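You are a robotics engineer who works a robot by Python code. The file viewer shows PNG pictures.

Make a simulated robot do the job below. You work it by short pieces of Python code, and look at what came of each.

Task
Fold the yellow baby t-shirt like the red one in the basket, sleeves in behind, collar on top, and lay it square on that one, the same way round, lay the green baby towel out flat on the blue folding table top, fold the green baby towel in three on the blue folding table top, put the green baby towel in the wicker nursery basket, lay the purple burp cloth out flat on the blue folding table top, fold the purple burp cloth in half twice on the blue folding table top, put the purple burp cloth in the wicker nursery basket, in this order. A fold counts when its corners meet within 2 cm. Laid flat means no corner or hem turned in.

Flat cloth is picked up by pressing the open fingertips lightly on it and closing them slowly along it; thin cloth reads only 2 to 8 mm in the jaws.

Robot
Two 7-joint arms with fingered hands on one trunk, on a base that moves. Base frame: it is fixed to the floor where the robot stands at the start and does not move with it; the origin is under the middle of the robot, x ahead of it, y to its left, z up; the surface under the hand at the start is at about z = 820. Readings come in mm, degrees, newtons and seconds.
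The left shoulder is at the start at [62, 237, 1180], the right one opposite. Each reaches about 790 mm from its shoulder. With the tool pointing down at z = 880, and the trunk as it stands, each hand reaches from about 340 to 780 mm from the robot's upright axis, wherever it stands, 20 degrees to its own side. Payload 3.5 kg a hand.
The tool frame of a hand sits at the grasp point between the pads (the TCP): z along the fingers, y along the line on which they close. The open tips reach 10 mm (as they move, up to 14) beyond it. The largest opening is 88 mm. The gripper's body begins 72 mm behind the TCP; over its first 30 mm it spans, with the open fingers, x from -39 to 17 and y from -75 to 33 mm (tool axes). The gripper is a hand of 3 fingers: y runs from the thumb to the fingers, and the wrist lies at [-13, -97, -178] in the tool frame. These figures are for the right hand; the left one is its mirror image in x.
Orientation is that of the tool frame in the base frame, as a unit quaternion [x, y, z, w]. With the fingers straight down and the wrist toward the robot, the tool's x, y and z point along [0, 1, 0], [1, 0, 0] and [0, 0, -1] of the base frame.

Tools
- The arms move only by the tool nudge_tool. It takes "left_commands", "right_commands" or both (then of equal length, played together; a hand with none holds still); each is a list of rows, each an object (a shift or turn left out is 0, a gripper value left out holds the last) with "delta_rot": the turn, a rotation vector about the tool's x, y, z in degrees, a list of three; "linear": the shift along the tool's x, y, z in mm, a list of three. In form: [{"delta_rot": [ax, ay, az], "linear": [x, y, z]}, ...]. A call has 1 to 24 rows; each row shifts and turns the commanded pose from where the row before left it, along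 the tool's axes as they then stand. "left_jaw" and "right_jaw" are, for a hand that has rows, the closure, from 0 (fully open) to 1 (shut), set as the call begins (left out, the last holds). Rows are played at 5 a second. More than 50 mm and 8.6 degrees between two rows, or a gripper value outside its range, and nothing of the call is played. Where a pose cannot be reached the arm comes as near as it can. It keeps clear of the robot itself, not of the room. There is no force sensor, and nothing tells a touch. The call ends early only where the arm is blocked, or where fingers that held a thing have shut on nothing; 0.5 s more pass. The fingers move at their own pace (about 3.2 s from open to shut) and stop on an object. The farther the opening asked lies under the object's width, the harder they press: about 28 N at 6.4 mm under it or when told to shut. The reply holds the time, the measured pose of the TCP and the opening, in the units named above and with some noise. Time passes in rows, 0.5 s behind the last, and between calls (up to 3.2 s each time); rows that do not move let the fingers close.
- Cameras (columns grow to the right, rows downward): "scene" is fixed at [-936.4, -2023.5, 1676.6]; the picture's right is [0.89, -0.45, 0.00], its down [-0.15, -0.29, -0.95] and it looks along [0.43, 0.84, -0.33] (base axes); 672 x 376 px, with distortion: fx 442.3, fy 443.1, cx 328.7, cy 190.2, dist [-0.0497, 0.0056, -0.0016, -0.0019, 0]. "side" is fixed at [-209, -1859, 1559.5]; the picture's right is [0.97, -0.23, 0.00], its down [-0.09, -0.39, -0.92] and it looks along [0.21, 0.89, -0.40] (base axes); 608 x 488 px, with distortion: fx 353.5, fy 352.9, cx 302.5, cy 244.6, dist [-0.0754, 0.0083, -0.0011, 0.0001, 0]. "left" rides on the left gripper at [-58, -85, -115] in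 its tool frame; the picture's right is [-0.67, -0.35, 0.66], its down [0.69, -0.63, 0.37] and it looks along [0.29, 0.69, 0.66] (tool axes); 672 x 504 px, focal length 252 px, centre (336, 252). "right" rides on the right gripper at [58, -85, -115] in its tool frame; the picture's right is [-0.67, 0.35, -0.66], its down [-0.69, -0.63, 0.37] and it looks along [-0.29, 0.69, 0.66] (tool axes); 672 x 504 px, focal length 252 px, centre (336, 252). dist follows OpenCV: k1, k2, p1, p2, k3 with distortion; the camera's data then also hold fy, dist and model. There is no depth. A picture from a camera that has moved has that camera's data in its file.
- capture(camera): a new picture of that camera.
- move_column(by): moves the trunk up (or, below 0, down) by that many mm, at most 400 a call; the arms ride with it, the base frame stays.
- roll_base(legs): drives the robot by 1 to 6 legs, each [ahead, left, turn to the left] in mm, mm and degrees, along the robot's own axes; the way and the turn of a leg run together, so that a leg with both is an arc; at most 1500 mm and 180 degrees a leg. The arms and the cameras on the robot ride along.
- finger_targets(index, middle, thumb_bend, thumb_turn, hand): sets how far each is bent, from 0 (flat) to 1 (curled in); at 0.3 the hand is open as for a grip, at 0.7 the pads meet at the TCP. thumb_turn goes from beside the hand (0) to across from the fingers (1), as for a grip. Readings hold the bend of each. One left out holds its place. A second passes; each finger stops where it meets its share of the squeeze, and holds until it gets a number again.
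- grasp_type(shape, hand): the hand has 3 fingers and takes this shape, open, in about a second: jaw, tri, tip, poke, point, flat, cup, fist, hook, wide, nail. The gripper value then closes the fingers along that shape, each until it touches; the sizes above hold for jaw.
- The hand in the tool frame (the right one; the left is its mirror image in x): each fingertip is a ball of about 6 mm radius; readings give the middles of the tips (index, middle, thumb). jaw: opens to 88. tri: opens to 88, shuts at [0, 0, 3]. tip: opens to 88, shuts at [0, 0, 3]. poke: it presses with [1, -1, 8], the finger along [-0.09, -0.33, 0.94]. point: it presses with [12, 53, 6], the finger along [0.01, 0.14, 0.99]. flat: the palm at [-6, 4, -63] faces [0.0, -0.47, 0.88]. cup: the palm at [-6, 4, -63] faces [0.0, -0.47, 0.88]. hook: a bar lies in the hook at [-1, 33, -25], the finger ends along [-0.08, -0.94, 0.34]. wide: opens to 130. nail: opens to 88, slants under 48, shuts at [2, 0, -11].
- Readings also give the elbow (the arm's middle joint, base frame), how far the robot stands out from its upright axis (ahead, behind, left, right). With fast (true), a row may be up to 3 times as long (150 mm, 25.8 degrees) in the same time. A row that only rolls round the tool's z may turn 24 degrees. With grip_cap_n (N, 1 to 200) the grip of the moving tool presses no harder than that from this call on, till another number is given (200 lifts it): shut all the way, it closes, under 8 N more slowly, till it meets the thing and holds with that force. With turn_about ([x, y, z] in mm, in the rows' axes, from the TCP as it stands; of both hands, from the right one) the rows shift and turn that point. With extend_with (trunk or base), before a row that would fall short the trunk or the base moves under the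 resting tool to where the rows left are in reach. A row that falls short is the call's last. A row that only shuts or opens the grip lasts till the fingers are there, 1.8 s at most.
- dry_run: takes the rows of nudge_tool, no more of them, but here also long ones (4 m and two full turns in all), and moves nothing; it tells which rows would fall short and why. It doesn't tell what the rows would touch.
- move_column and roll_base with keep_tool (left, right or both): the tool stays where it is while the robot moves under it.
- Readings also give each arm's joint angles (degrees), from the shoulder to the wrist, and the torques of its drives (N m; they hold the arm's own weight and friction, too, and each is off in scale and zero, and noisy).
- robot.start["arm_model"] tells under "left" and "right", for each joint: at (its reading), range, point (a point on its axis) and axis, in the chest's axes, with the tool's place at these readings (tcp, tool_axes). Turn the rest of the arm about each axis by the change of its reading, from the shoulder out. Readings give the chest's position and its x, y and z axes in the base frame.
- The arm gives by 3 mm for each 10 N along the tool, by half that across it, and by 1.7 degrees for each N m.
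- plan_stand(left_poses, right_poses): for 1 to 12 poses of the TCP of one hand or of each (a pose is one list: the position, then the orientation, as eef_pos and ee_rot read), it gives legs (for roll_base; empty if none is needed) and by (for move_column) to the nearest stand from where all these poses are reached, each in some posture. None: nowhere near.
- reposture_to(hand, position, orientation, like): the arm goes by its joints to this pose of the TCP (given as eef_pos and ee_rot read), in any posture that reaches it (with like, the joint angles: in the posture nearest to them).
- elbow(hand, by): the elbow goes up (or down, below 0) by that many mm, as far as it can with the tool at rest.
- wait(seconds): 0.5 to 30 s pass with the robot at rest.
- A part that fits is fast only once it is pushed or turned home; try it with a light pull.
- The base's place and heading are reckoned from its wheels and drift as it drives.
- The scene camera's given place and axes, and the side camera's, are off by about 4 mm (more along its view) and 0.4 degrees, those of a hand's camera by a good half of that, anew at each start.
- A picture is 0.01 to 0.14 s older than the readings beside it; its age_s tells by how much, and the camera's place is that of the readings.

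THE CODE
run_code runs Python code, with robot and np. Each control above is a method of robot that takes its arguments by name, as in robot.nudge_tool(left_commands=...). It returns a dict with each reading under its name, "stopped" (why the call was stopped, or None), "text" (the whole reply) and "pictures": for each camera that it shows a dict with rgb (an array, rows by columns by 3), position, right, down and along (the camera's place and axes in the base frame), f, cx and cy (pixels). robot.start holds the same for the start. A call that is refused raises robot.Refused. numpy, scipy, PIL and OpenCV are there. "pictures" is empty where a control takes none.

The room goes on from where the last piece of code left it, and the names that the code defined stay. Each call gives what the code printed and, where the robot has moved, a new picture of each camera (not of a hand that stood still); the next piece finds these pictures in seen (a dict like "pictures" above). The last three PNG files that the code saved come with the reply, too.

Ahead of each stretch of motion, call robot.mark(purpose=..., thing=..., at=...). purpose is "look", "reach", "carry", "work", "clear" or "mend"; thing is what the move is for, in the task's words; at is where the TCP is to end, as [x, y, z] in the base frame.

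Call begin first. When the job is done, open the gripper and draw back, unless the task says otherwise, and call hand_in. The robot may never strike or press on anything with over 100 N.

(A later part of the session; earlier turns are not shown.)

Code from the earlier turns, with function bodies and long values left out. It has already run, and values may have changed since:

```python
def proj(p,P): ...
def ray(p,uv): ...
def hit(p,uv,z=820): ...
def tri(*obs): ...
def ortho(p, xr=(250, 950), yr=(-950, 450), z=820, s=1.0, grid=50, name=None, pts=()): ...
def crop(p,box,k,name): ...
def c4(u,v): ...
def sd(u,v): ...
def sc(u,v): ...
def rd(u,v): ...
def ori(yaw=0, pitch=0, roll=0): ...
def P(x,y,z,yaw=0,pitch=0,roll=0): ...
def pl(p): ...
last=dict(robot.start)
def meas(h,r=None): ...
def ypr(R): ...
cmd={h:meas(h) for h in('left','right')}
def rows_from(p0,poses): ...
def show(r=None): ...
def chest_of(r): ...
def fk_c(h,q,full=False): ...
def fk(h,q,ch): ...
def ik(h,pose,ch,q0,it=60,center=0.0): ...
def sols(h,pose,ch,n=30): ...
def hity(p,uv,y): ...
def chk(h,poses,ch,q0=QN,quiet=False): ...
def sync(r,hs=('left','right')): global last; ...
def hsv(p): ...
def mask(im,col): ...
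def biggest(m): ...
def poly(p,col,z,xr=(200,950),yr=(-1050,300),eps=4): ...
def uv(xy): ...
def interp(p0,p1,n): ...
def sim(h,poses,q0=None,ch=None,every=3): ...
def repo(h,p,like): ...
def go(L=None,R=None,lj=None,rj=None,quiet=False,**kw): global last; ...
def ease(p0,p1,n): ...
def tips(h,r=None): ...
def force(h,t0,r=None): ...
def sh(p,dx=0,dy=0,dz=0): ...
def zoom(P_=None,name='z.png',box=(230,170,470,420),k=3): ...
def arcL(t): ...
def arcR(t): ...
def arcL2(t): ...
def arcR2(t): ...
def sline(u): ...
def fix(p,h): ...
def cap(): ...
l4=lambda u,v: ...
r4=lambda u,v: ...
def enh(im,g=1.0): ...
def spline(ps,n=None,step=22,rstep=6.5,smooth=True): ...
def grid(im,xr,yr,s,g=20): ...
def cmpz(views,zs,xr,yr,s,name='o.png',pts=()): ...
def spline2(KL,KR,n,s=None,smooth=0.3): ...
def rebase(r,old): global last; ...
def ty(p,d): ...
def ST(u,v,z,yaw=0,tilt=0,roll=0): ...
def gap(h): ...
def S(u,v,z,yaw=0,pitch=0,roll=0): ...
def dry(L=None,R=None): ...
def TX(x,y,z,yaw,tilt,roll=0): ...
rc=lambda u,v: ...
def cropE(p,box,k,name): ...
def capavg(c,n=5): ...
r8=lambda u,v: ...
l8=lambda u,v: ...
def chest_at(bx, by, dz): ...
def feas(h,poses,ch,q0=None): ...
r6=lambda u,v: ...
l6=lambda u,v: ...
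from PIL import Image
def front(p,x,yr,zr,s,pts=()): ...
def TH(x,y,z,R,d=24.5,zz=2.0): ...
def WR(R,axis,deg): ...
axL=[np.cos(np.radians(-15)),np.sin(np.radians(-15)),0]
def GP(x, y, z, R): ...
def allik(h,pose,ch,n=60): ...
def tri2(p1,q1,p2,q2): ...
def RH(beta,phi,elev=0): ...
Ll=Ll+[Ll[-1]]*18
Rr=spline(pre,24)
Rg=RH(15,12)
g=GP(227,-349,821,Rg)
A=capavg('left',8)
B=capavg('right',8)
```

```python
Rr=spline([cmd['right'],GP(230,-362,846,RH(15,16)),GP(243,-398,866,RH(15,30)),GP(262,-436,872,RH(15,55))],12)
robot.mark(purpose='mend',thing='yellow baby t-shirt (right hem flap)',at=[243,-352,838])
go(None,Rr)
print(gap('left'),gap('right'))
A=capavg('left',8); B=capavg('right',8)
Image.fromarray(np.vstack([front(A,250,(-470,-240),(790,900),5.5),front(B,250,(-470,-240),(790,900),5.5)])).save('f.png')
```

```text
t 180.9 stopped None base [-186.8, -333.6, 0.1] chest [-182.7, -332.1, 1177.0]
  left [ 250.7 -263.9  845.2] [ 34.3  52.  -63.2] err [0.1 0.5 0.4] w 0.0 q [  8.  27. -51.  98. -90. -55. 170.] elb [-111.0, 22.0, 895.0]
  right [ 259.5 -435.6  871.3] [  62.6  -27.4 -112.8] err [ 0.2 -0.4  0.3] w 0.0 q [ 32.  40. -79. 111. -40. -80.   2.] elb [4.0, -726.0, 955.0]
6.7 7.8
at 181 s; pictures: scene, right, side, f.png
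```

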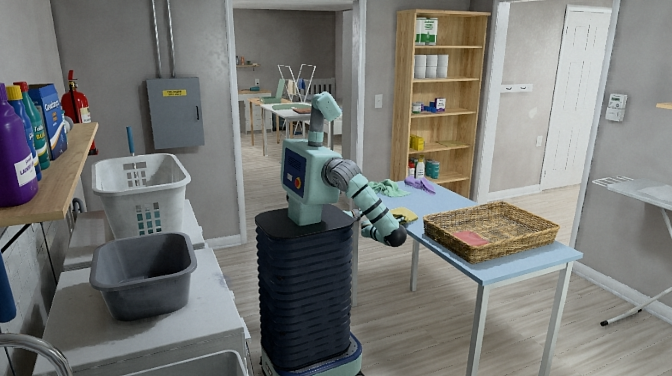

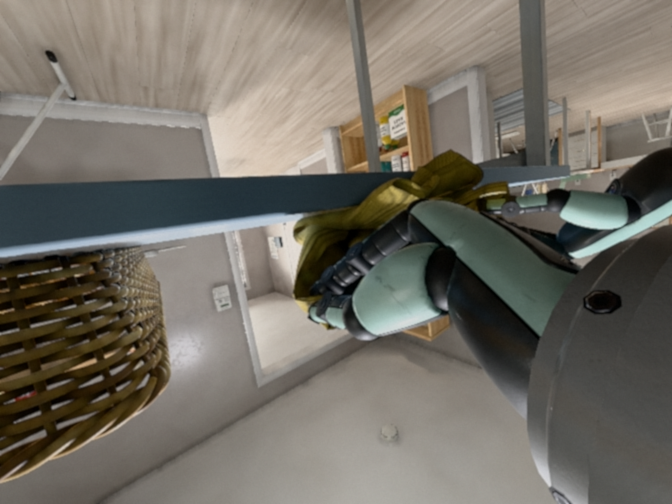

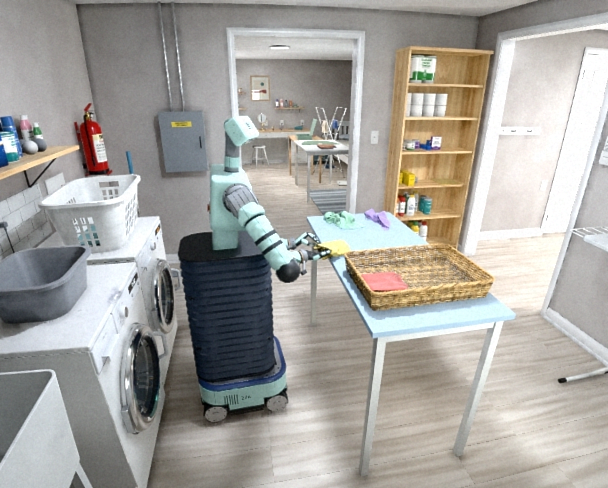

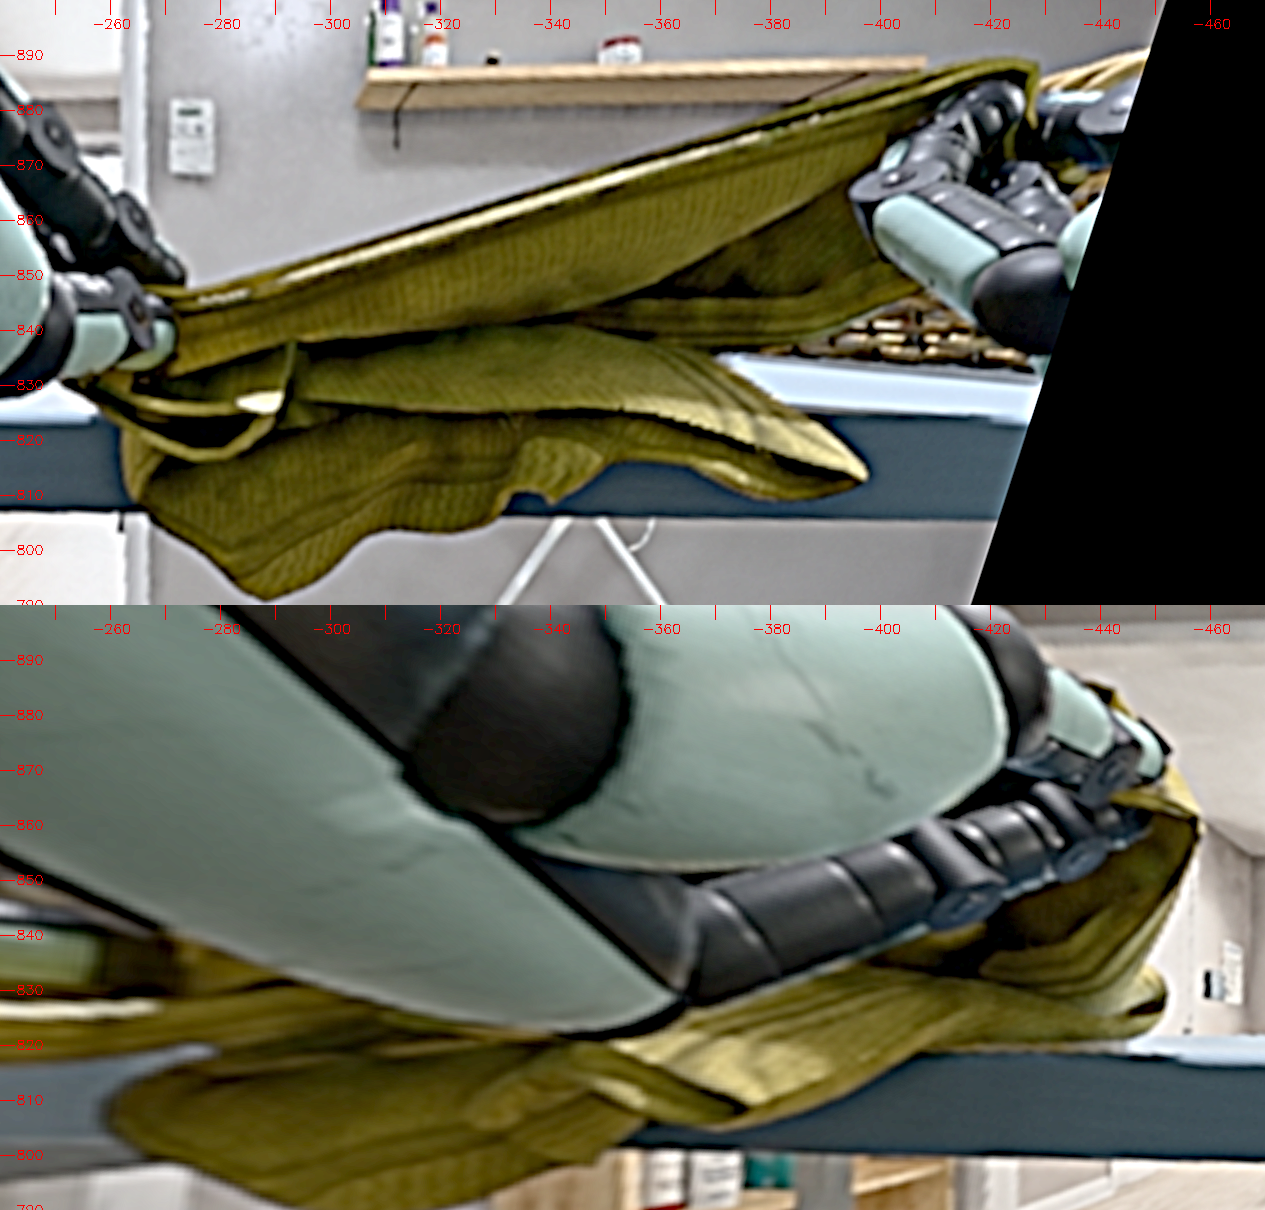

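```python
Rr=spline([cmd['right'],GP(257,-430,860,RH(15,92,4)),GP(250,-410,848,RH(15,130,10)),GP(246,-385,843,RH(15,160,15))],15)
q=sim('right',Rr,every=5)
assert abs(q[6])<165
go(None,Rr)
print(gap('left'),gap('right'))
A=capavg('left',8); B=capavg('right',8)
Image.fromarray(np.vstack([front(A,250,(-470,-240),(790,920),5),front(B,250,(-470,-240),(790,920),5)])).save('f.png')
```

```text
right [ 254.9 -429.9  861.1] [ 68.2   0.3 -94.1] q [ 26.  37. -73. 110. -49. -74.  32.] e 0 a 0 elb [ -22. -720.  938.]
   right [ 247.6 -411.   849.3] [ 66.3  35.3 -73.8] q [ 20.  34. -68. 106. -63. -70.  75.] e 0 a 0 elb [ -50. -708.  920.]
   right [ 243.2 -385.1  844. ] [ 50.3  61.7 -44.2] q [ 18.  30. -66. 101. -74. -70. 113.] e 0 a 0 elb [ -63. -690.  907.]
t 184.4 stopped None base [-186.8, -333.6, 0.1] chest [-183.3, -331.9, 1177.6]
  left [ 250.5 -263.7  845.2] [ 34.2  52.  -63. ] err [-0.1  0.7  0.4] w 0.0 q [  8.  27. -51.  98. -90. -55. 170.] elb [-111.0, 21.0, 896.0]
  right [ 243.3 -385.7  844.4] [ 50.6  62.  -44.4] err [ 0.1 -0.6  0.4] w 0.0 q [ 18.  30. -66. 101. -75. -70. 113.] elb [-63.0, -692.0, 907.0]
6.7 5.8
at 184 s; pictures: scene, right, side, f.png
```

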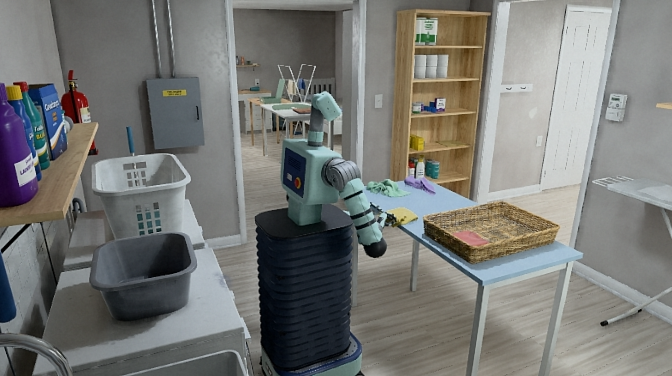

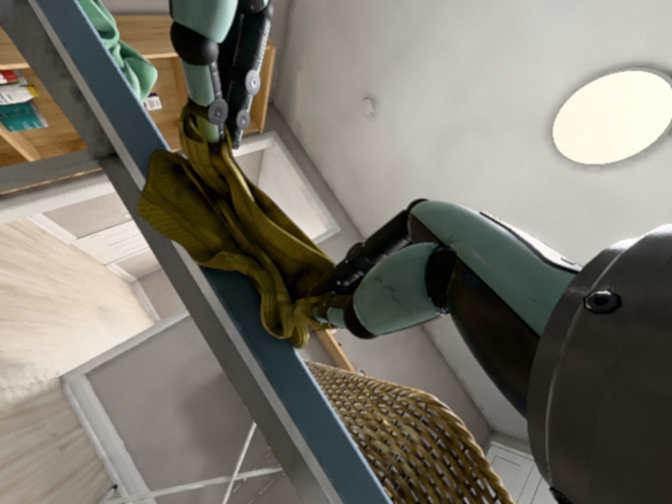

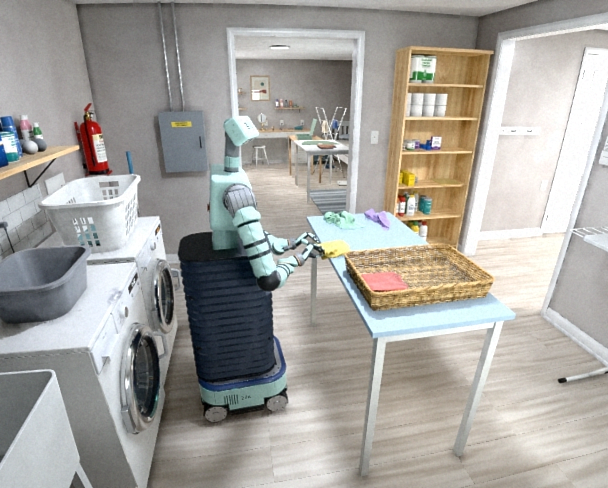

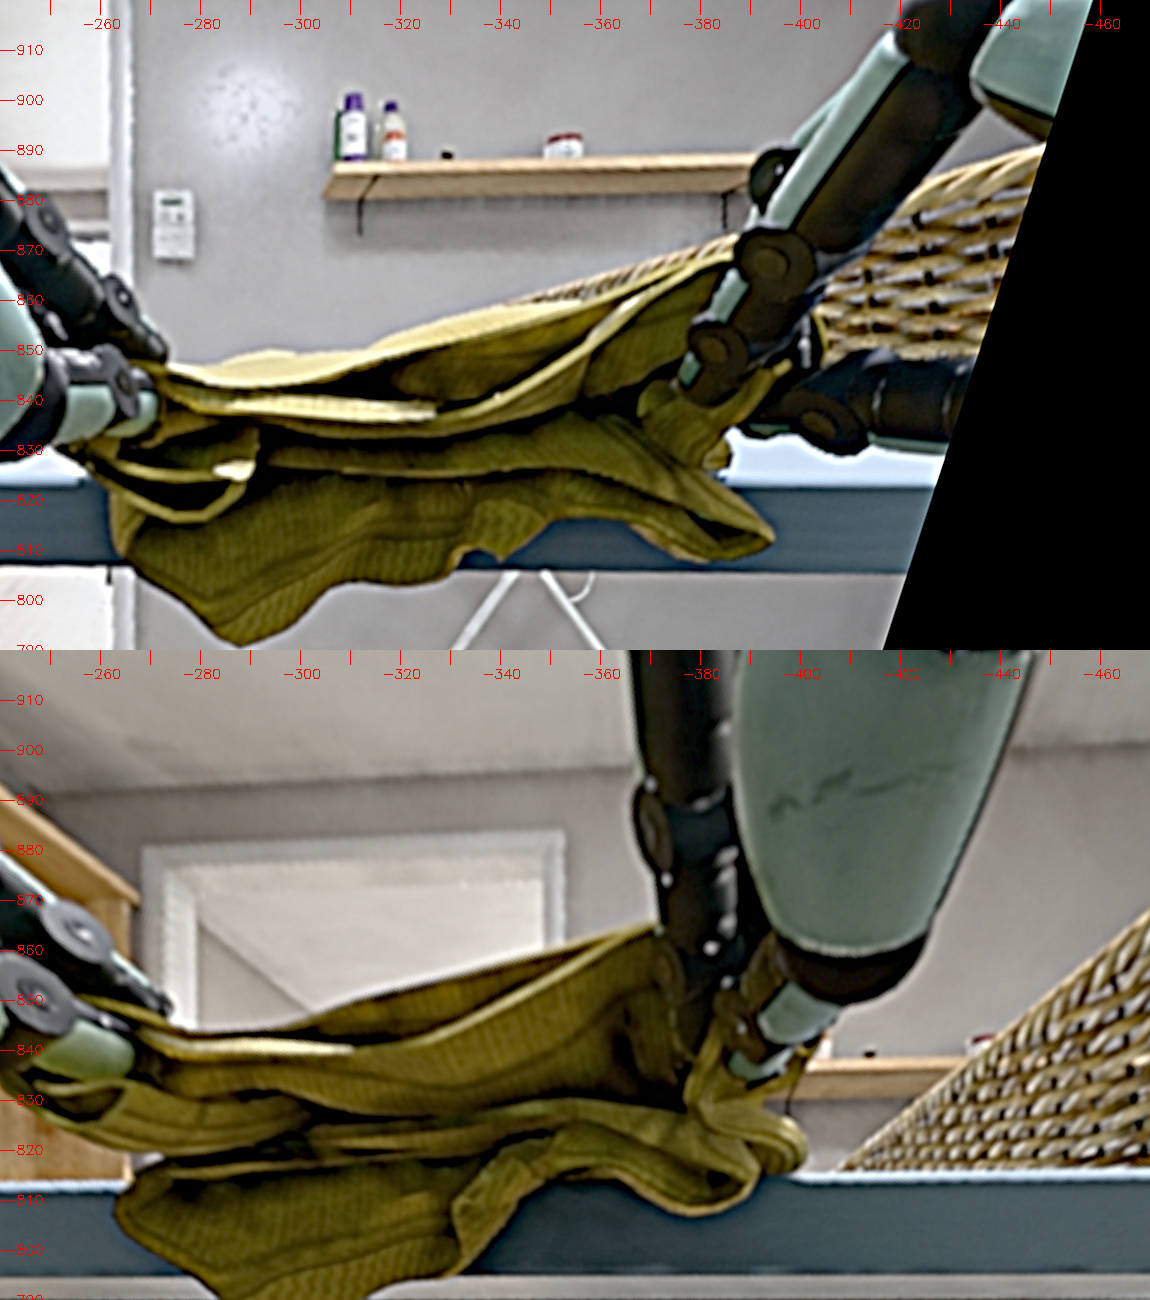

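```python
Rr=spline([cmd['right'],GP(238,-372,839,RH(15,172,17)),GP(234,-352,836,RH(15,184,18))],7)
q=sim('right',Rr,every=7)
assert abs(q[6])<168
go(None,Rr)
print(gap('left'),gap('right'))
A=capavg('left',8); B=capavg('right',8)
Image.fromarray(np.vstack([front(A,245,(-440,-240),(790,900),6),front(B,245,(-440,-240),(790,900),6)])).save('f.png')
```

```text
right [ 231.3 -352.9  837. ] [ 5.3 70.7 11.6] q [ 17.  24. -66.  94. -81. -72. 142.] e 0 a 0 elb [ -70. -666.  897.]
t 186.1 stopped None base [-186.8, -333.7, 0.1] chest [-183.1, -331.7, 1177.3]
  left [ 250.6 -263.5  845.2] [ 34.3  52.  -63.2] err [-0.   0.9  0.4] w 0.0 q [  8.  27. -51.  98. -90. -55. 170.] elb [-111.0, 21.0, 895.0]
  right [ 231.8 -353.5  837.6] [ 4.8 70.9 11.7] err [ 0.5 -0.6  0.6] w 0.0 q [ 17.  25. -67.  95. -80. -72. 141.] elb [-68.0, -668.0, 896.0]
6.7 5.8
at 186 s; pictures: scene, right, side, f.png
```

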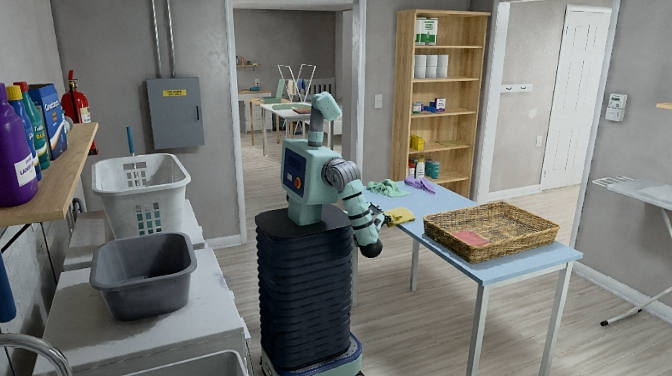

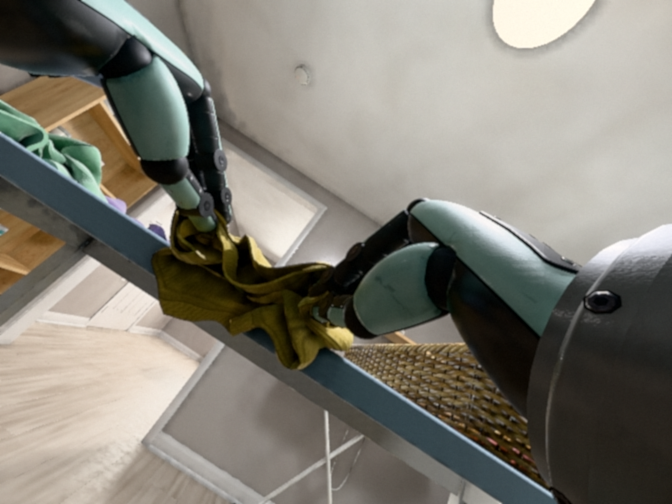

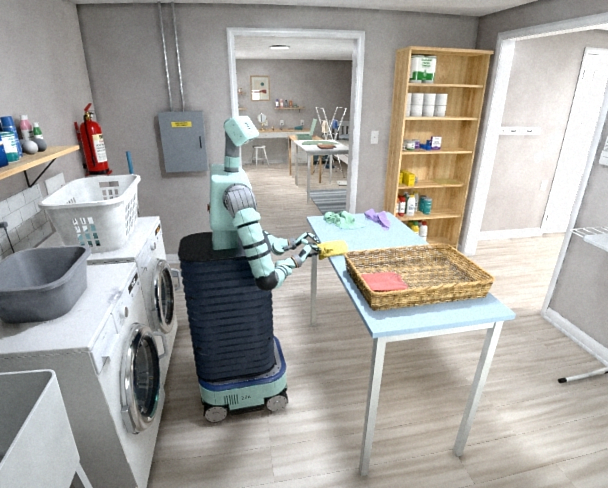

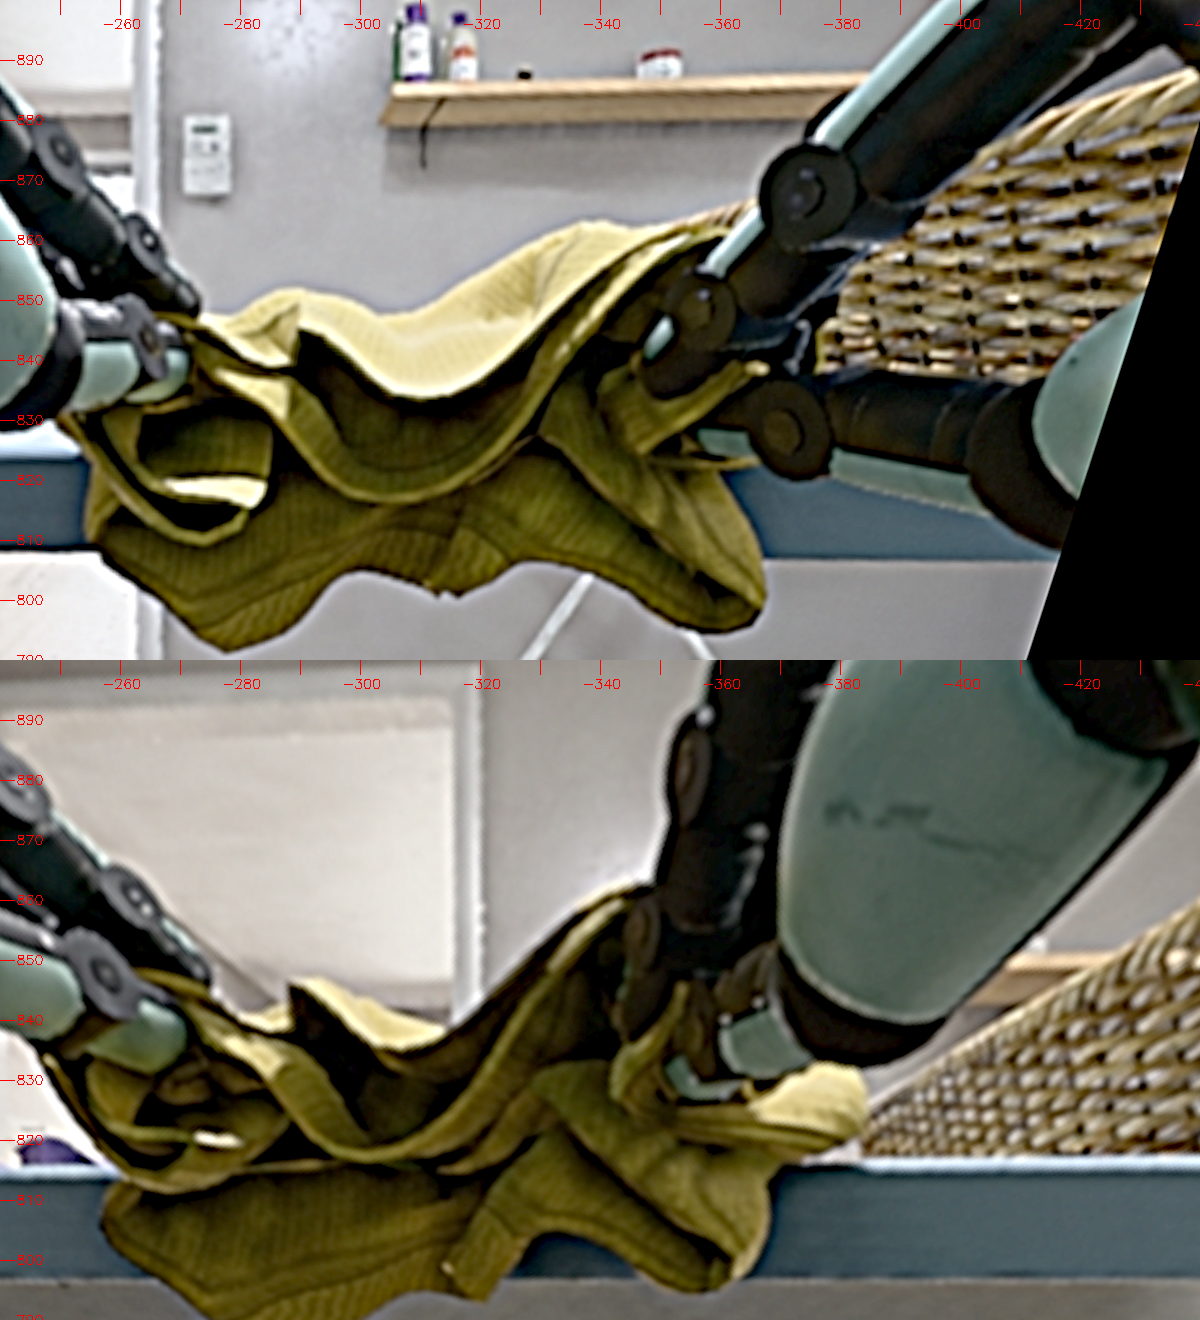

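```python
KL=[cmd['left'],GP(265,-264,880,WR(ori(-15,58,0),axL,-20)),GP(300,-262,928,WR(ori(-8,45,0),axL,-8)),GP(345,-262,958,ori(-5,33,0))]
KR=[cmd['right'],GP(245,-390,870,ori(22,60,-8)),GP(280,-410,925,ori(32,46,0)),GP(322,-408,965,ori(36,34,0))]
L1,R1=spline2(KL,KR,16)
ql=sim('left',L1,every=4); qr=sim('right',R1,every=4)
dry(L1,R1)
ch2=chest_of(last); ch2=(ch2[0]+np.array([110,0,0]),ch2[1])
KL2=[sh(L1[-1],110,0,0),GP(515,-262,915,ori(-2,18,0)),GP(552,-262,845,ori(0,6,0))]
KR2=[sh(R1[-1],110,0,0),GP(510,-408,935,ori(38,20,0)),GP(555,-405,878,ori(40,8,0))]
L2,R2=spline2(KL2,KR2,12)
sim('left',L2,q0=ql,ch=ch2,every=4); sim('right',R2,q0=qr,ch=ch2,every=4)
```

```text
left [ 258.2 -263.2  871. ] [ 19.5  53.3 -42.5] q [  7.  27. -47. 109. -72. -45. 136.] e 0 a 0 elb [-116.   26.  895.]
   left [ 276.6 -261.9  905.3] [  5.9  48.8 -22.2] q [ 13.  27. -44. 119. -36. -53.  98.] e 0 a 0 elb [-86.  25. 899.]
   left [ 307.2 -261.4  938.1] [-1.8 41.  -8. ] q [ 23.  24. -41. 122.  -8. -73.  80.] e 0 a 0 elb [-29.   7. 910.]
   left [ 343.4 -261.9  960.5] [-5. 33.  0.] q [ 33.  19. -35. 117.  10. -87.  72.] e 0 a 0 elb [ 21. -23. 926.]
   right [ 238.2 -382.6  860.9] [18.7 63.2 -3.9] q [ 17.  32. -63. 109. -67. -65. 121.] e 0 a 0 elb [ -69. -705.  914.]
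   right [ 256.5 -404.1  897.4] [26.8 53.2 -4.3] q [ 23.  45. -59. 122. -42. -54. 104.] e 0 a 0 elb [ -39. -755.  958.]
   right [ 287.  -411.1  937.1] [33.1 43.  -0.1] q [ 39.  57. -60. 125. -12. -45.  95.] e 0 a 0 elb [  21. -789. 1037.]
   right [ 320.6 -409.   967.5] [36. 34.  0.] q [ 58.  62. -67. 122.  13. -43.  88.] e 0 a 0 elb [  69. -785. 1108.]
every row is in reach
left fingertips at the last pose, as now bent (base frame): [[345.0, -268.0, 959.0], [344.0, -252.0, 957.0], [339.0, -260.0, 955.0]]
right fingertips at the last pose, as now bent (base frame): [[318.0, -404.0, 965.0], [326.0, -416.0, 965.0], [317.0, -414.0, 962.0]]
   left [ 493.  -261.9  937.9] [-3.1 23.9 -0.1] q [ 39.  16. -32. 105.  19. -89.  70.] e 0 a 0 elb [161. -44. 942.]
   left [ 529.5 -262.   896.7] [-1.3 13.7 -0. ] q [ 46.  14. -30.  88.  26. -87.  67.] e 0 a 0 elb [188. -65. 962.]
   left [ 551.7 -262.   848. ] [ 0.  6. -0.] q [ 51.  12. -30.  71.  28. -81.  64.] e 0 a 0 elb [205. -83. 979.]
   right [ 482.4 -408.8  952.5] [37.2 25.5 -0.1] q [ 72.  59. -78. 107.  29. -34.  78.] e 0 a 0 elb [ 217. -756. 1148.]
   right [ 528.3 -407.9  921.4] [38.7 15.7 -0.1] q [ 88.  50. -98.  89.  50. -21.  63.] e 0 a 0 elb [ 256. -701. 1192.]
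   right [ 554.7 -405.3  881. ] [40.  8.  0.] q [ 108.   29. -141.   71.   78.    9.   53.] e 0 a 0 elb [ 285. -581. 1244.]
at 186 s; pictures: scene, side
```

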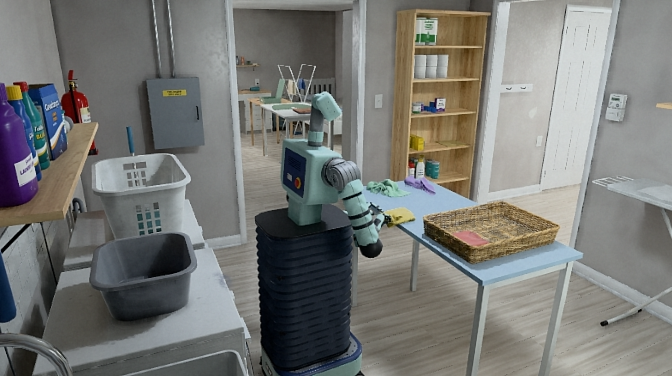

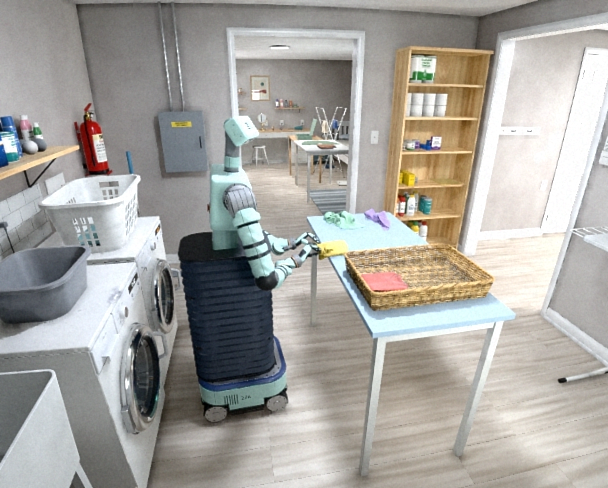

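```python
robot.mark(purpose='mend',thing='yellow baby t-shirt (hem half)',at=[555,-335,850])
go(L1,R1)
print(gap('left'),gap('right'))
A=capavg('left',4); B=capavg('right',4)
Image.fromarray(A['rgb']).resize((1344,1008),Image.LANCZOS).save('l.png')
Image.fromarray(B['rgb']).resize((1344,1008),Image.LANCZOS).save('r.png')
```

```text
t 190.5 stopped None base [-186.8, -333.7, 0.1] chest [-181.7, -332.5, 1177.1]
  left [ 343.4 -260.8  960.5] [-4.8 33.  -0.5] err [ 0.   1.1 -0. ] w 0.0 q [ 32.  20. -35. 118.  10. -87.  72.] elb [19.0, -22.0, 925.0]
  right [ 320.3 -408.9  967.5] [35.9 34.2 -0.2] err [-0.3  0.1  0. ] w 0.0 q [ 57.  62. -66. 123.  14. -44.  87.] elb [69.0, -787.0, 1102.0]
6.9 5.9
at 191 s; pictures: scene, right, left, side, l.png, r.png
```

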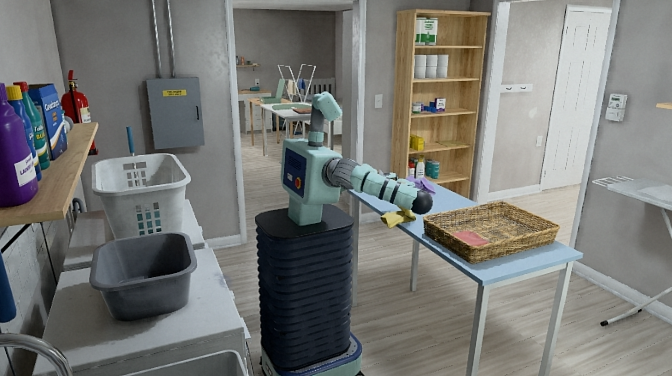

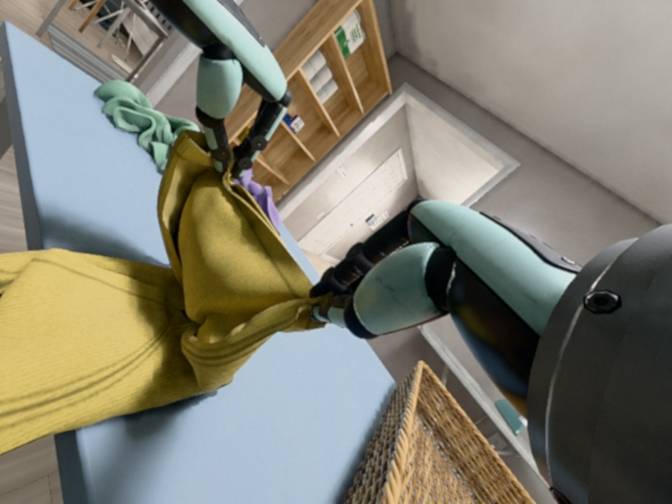

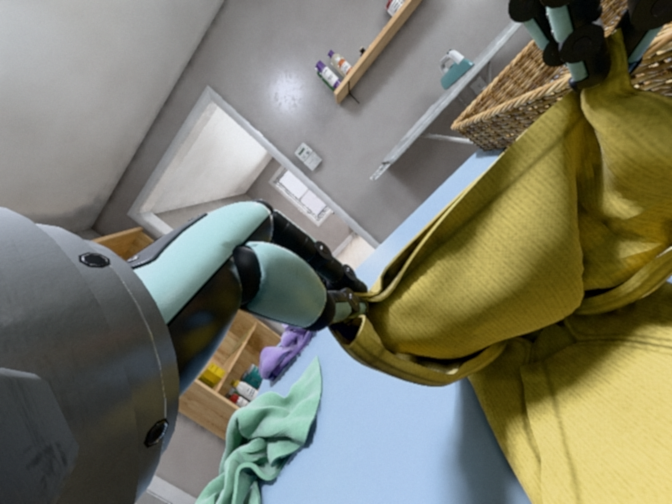

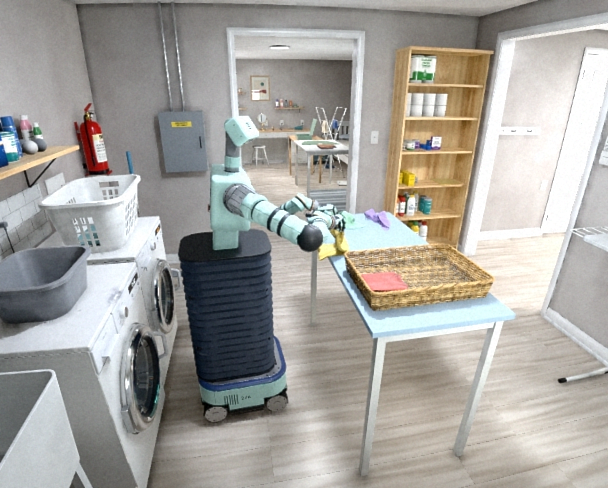

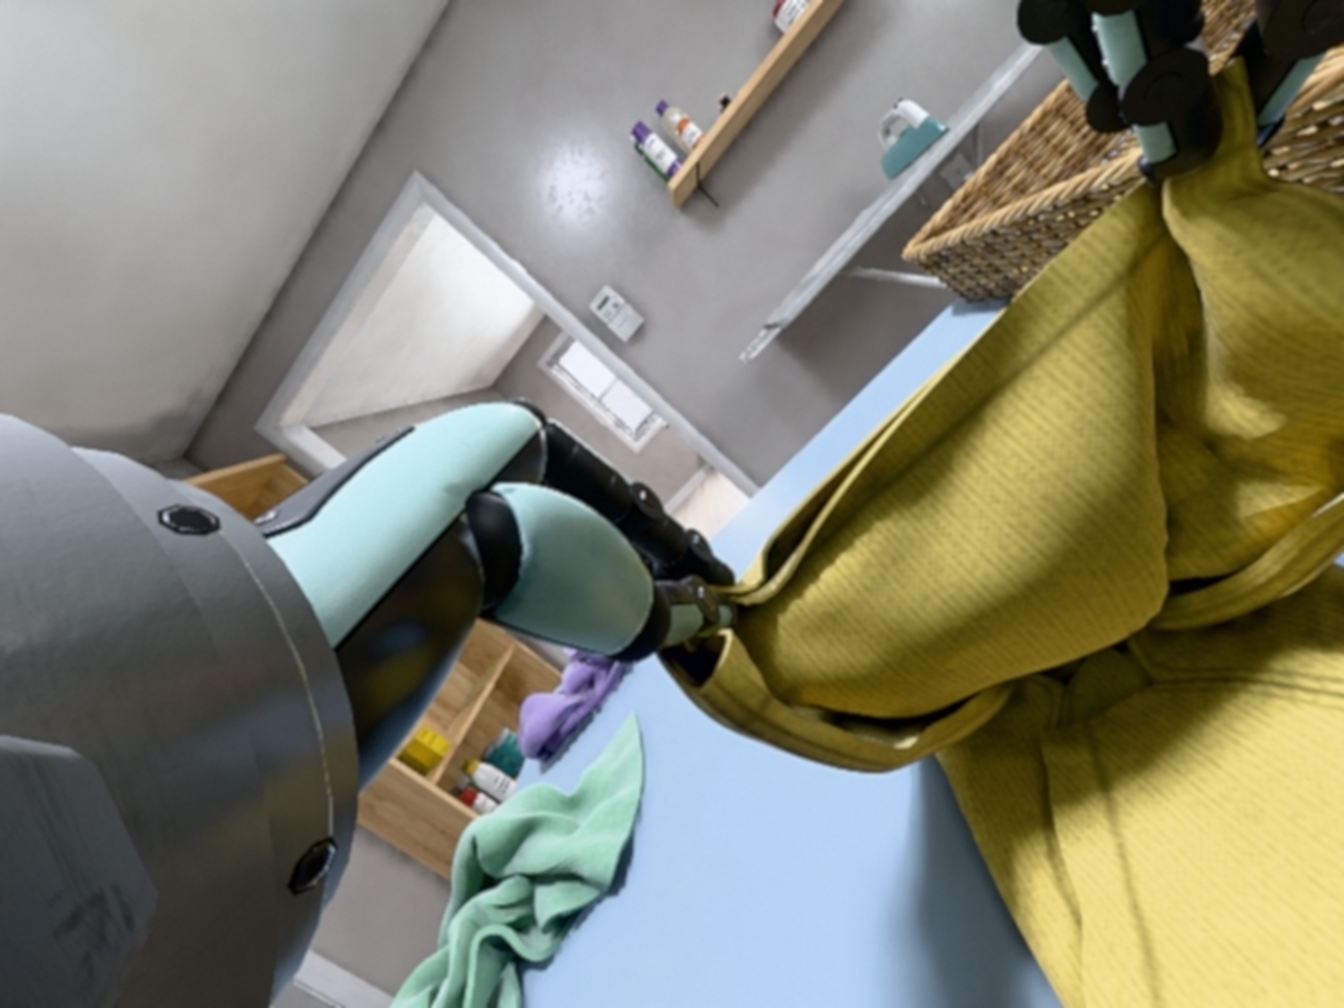

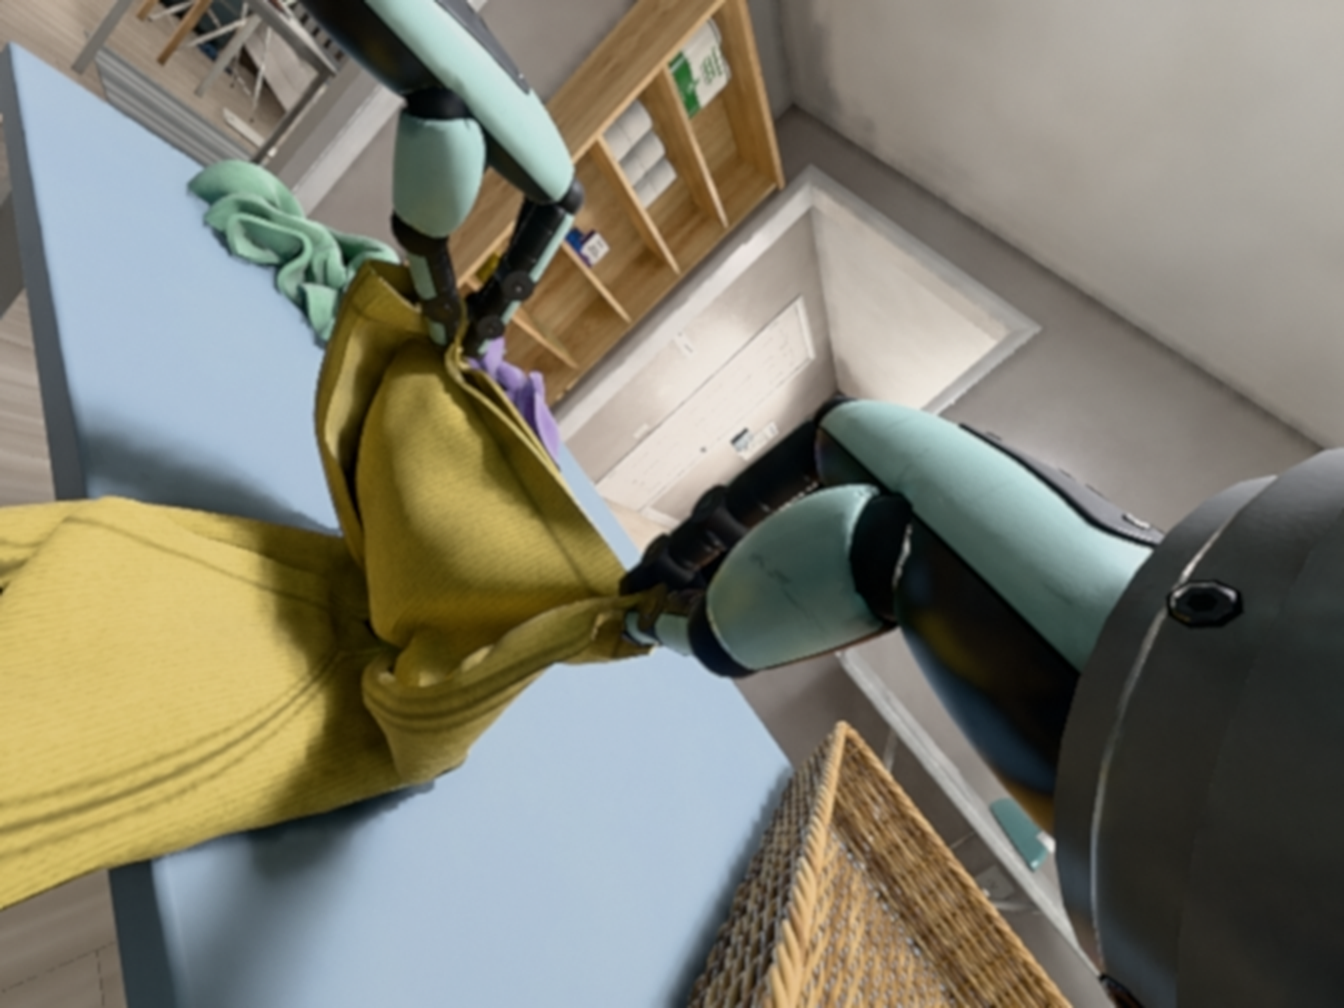

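```python
r=robot.roll_base(legs=[[110,0,0]]); rebase(r,last); show()
print(gap('left'),gap('right'))
A=capavg('left',4); B=capavg('right',4)
Image.fromarray(np.hstack([grid(enh(ortho(p,(200,600),(-480,-200),828,2.5,0)),(200,600),(-480,-200),2.5) for p in (A,B)])).save('o.png')
```

```text
t 192.4 stopped None base [-76.8, -334.3, 0.3] chest [-70.5, -331.9, 1177.2]
  left [ 454.  -260.9  960.5] [-4.9 33.  -0.3] err [ 0.   1.1 -0. ] w 0.0 q [ 32.  20. -35. 118.  10. -88.  71.] elb [130.0, -22.0, 925.0]
  right [ 431.  -408.6  967.9] [35.9 34.3 -0.2] err [-0.3  0.1  0. ] w 0.0 q [ 57.  62. -66. 123.  14. -44.  87.] elb [180.0, -786.0, 1103.0]
6.9 5.9
at 193 s; pictures: scene, right, left, side, o.png
```

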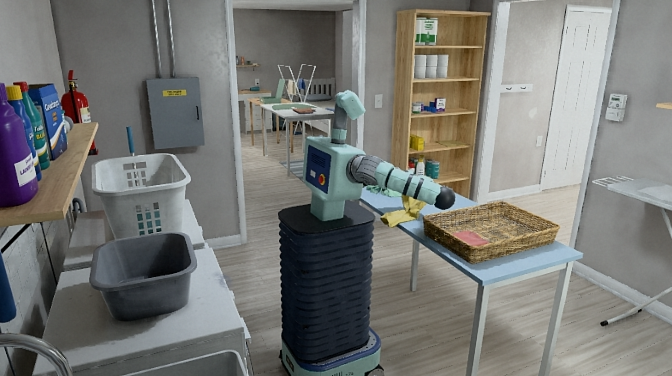

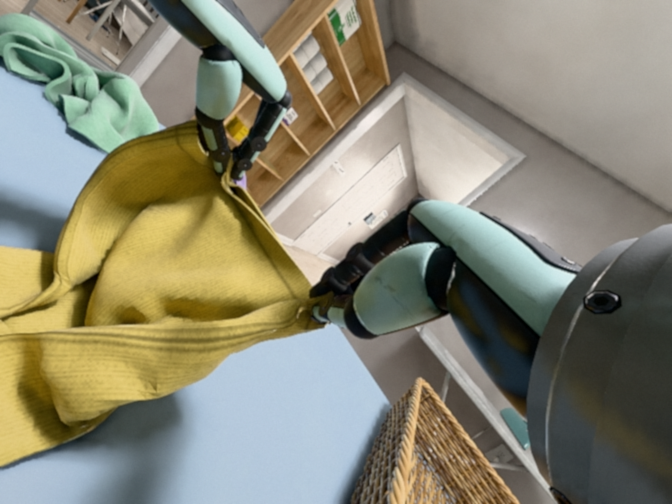

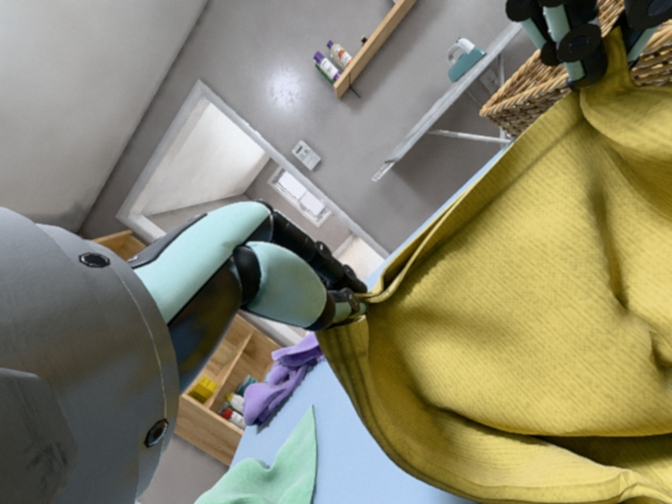

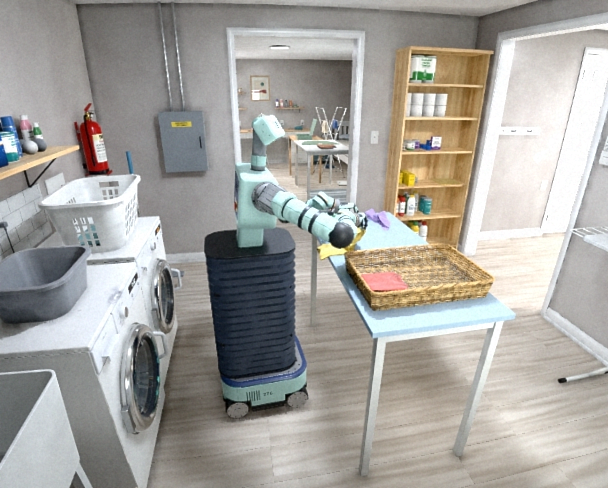

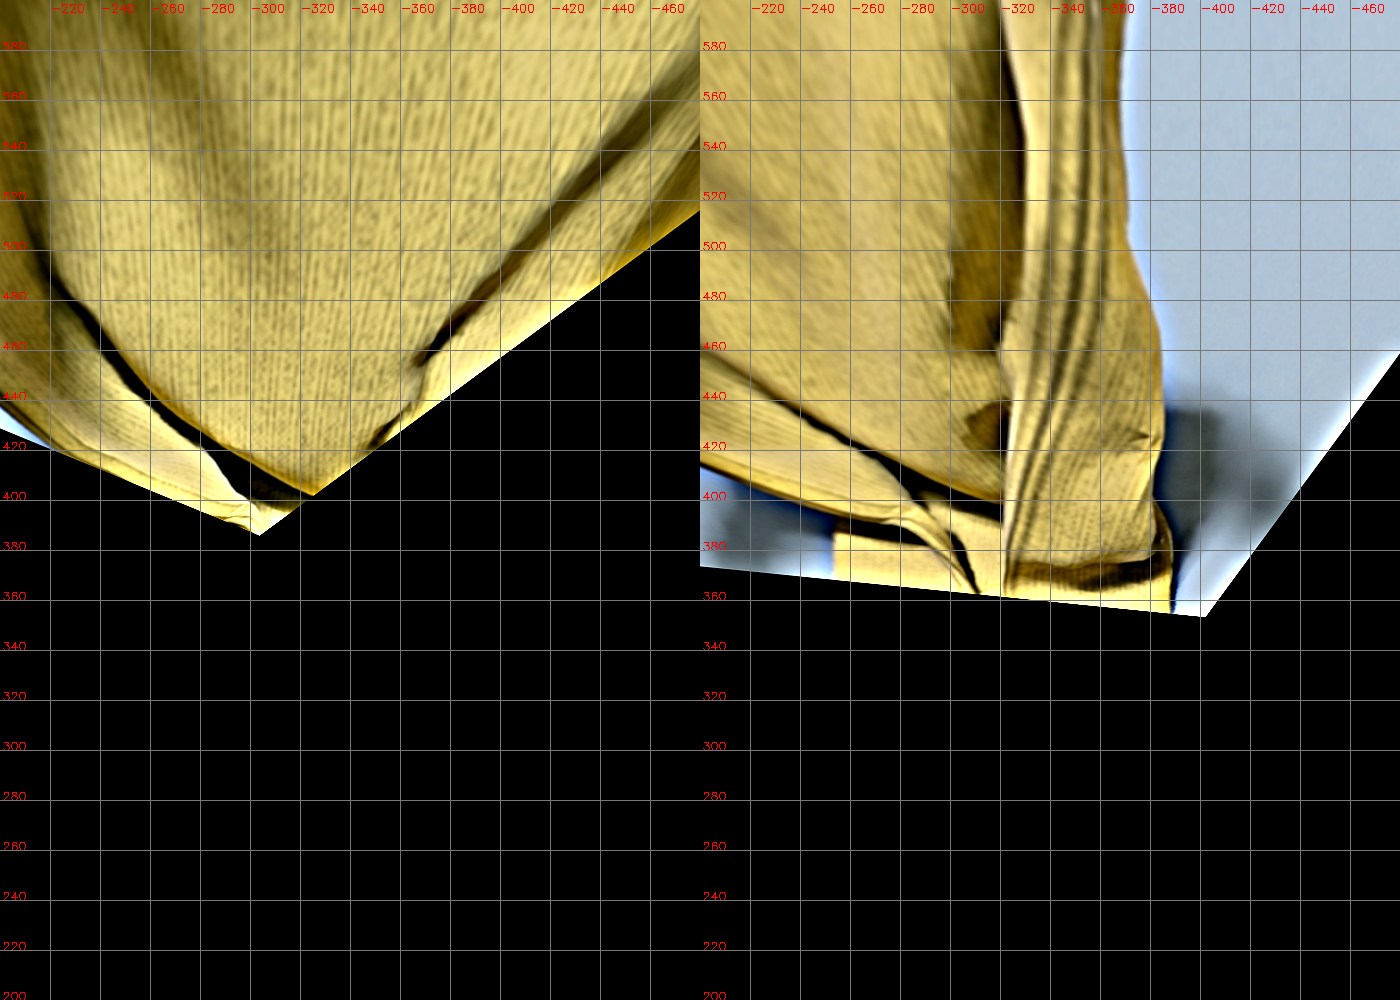

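```python
KL2=[cmd['left'],GP(510,-258,915,ori(-6,19,0)),GP(548,-256,846,ori(-8,6,0))]
KR2=[cmd['right'],GP(497,-406,932,ori(36,21,0)),GP(542,-402,880,ori(36,9,0))]
L2,R2=spline2(KL2,KR2,11)
dry(L2,R2)
go(L2,R2)
print(gap('left'),gap('right'))
A=capavg('left',4); B=capavg('right',4)
Image.fromarray(A['rgb']).resize((1344,1008),Image.LANCZOS).save('l.png')
Image.fromarray(B['rgb']).resize((1344,1008),Image.LANCZOS).save('r.png')
Image.fromarray(np.hstack([grid(enh(ortho(p,(350,620),(-450,-200),828,2.8,0)),(350,620),(-450,-200),2.8) for p in (A,B)])).save('o.png')
```

```text
every row is in reach
left fingertips at the last pose, as now bent (base frame): [[548.0, -262.0, 846.0], [548.0, -247.0, 846.0], [541.0, -254.0, 845.0]]
right fingertips at the last pose, as now bent (base frame): [[539.0, -398.0, 881.0], [547.0, -410.0, 880.0], [538.0, -408.0, 881.0]]
t 195.3 stopped None base [-77.1, -334.3, 0.3] chest [-69.7, -331.6, 1177.3]
  left [ 547.5 -255.9  849.1] [-8.1  6.2 -0.4] err [-0.2  0.1  0.1] w 0.0 q [ 49.  17. -32.  76.  36. -78.  56.] elb [203.0, -56.0, 976.9]
  right [ 542.  -402.2  884. ] [36.   9.1 -0.1] err [0.4 0.1 1. ] w 0.0 q [ 88.  44. -99.  81.  64. -25.  54.] elb [271.0, -672.0, 1178.0]
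6.6 5.2
at 195 s; pictures: scene, right, left, side, l.png, r.png, o.png
```

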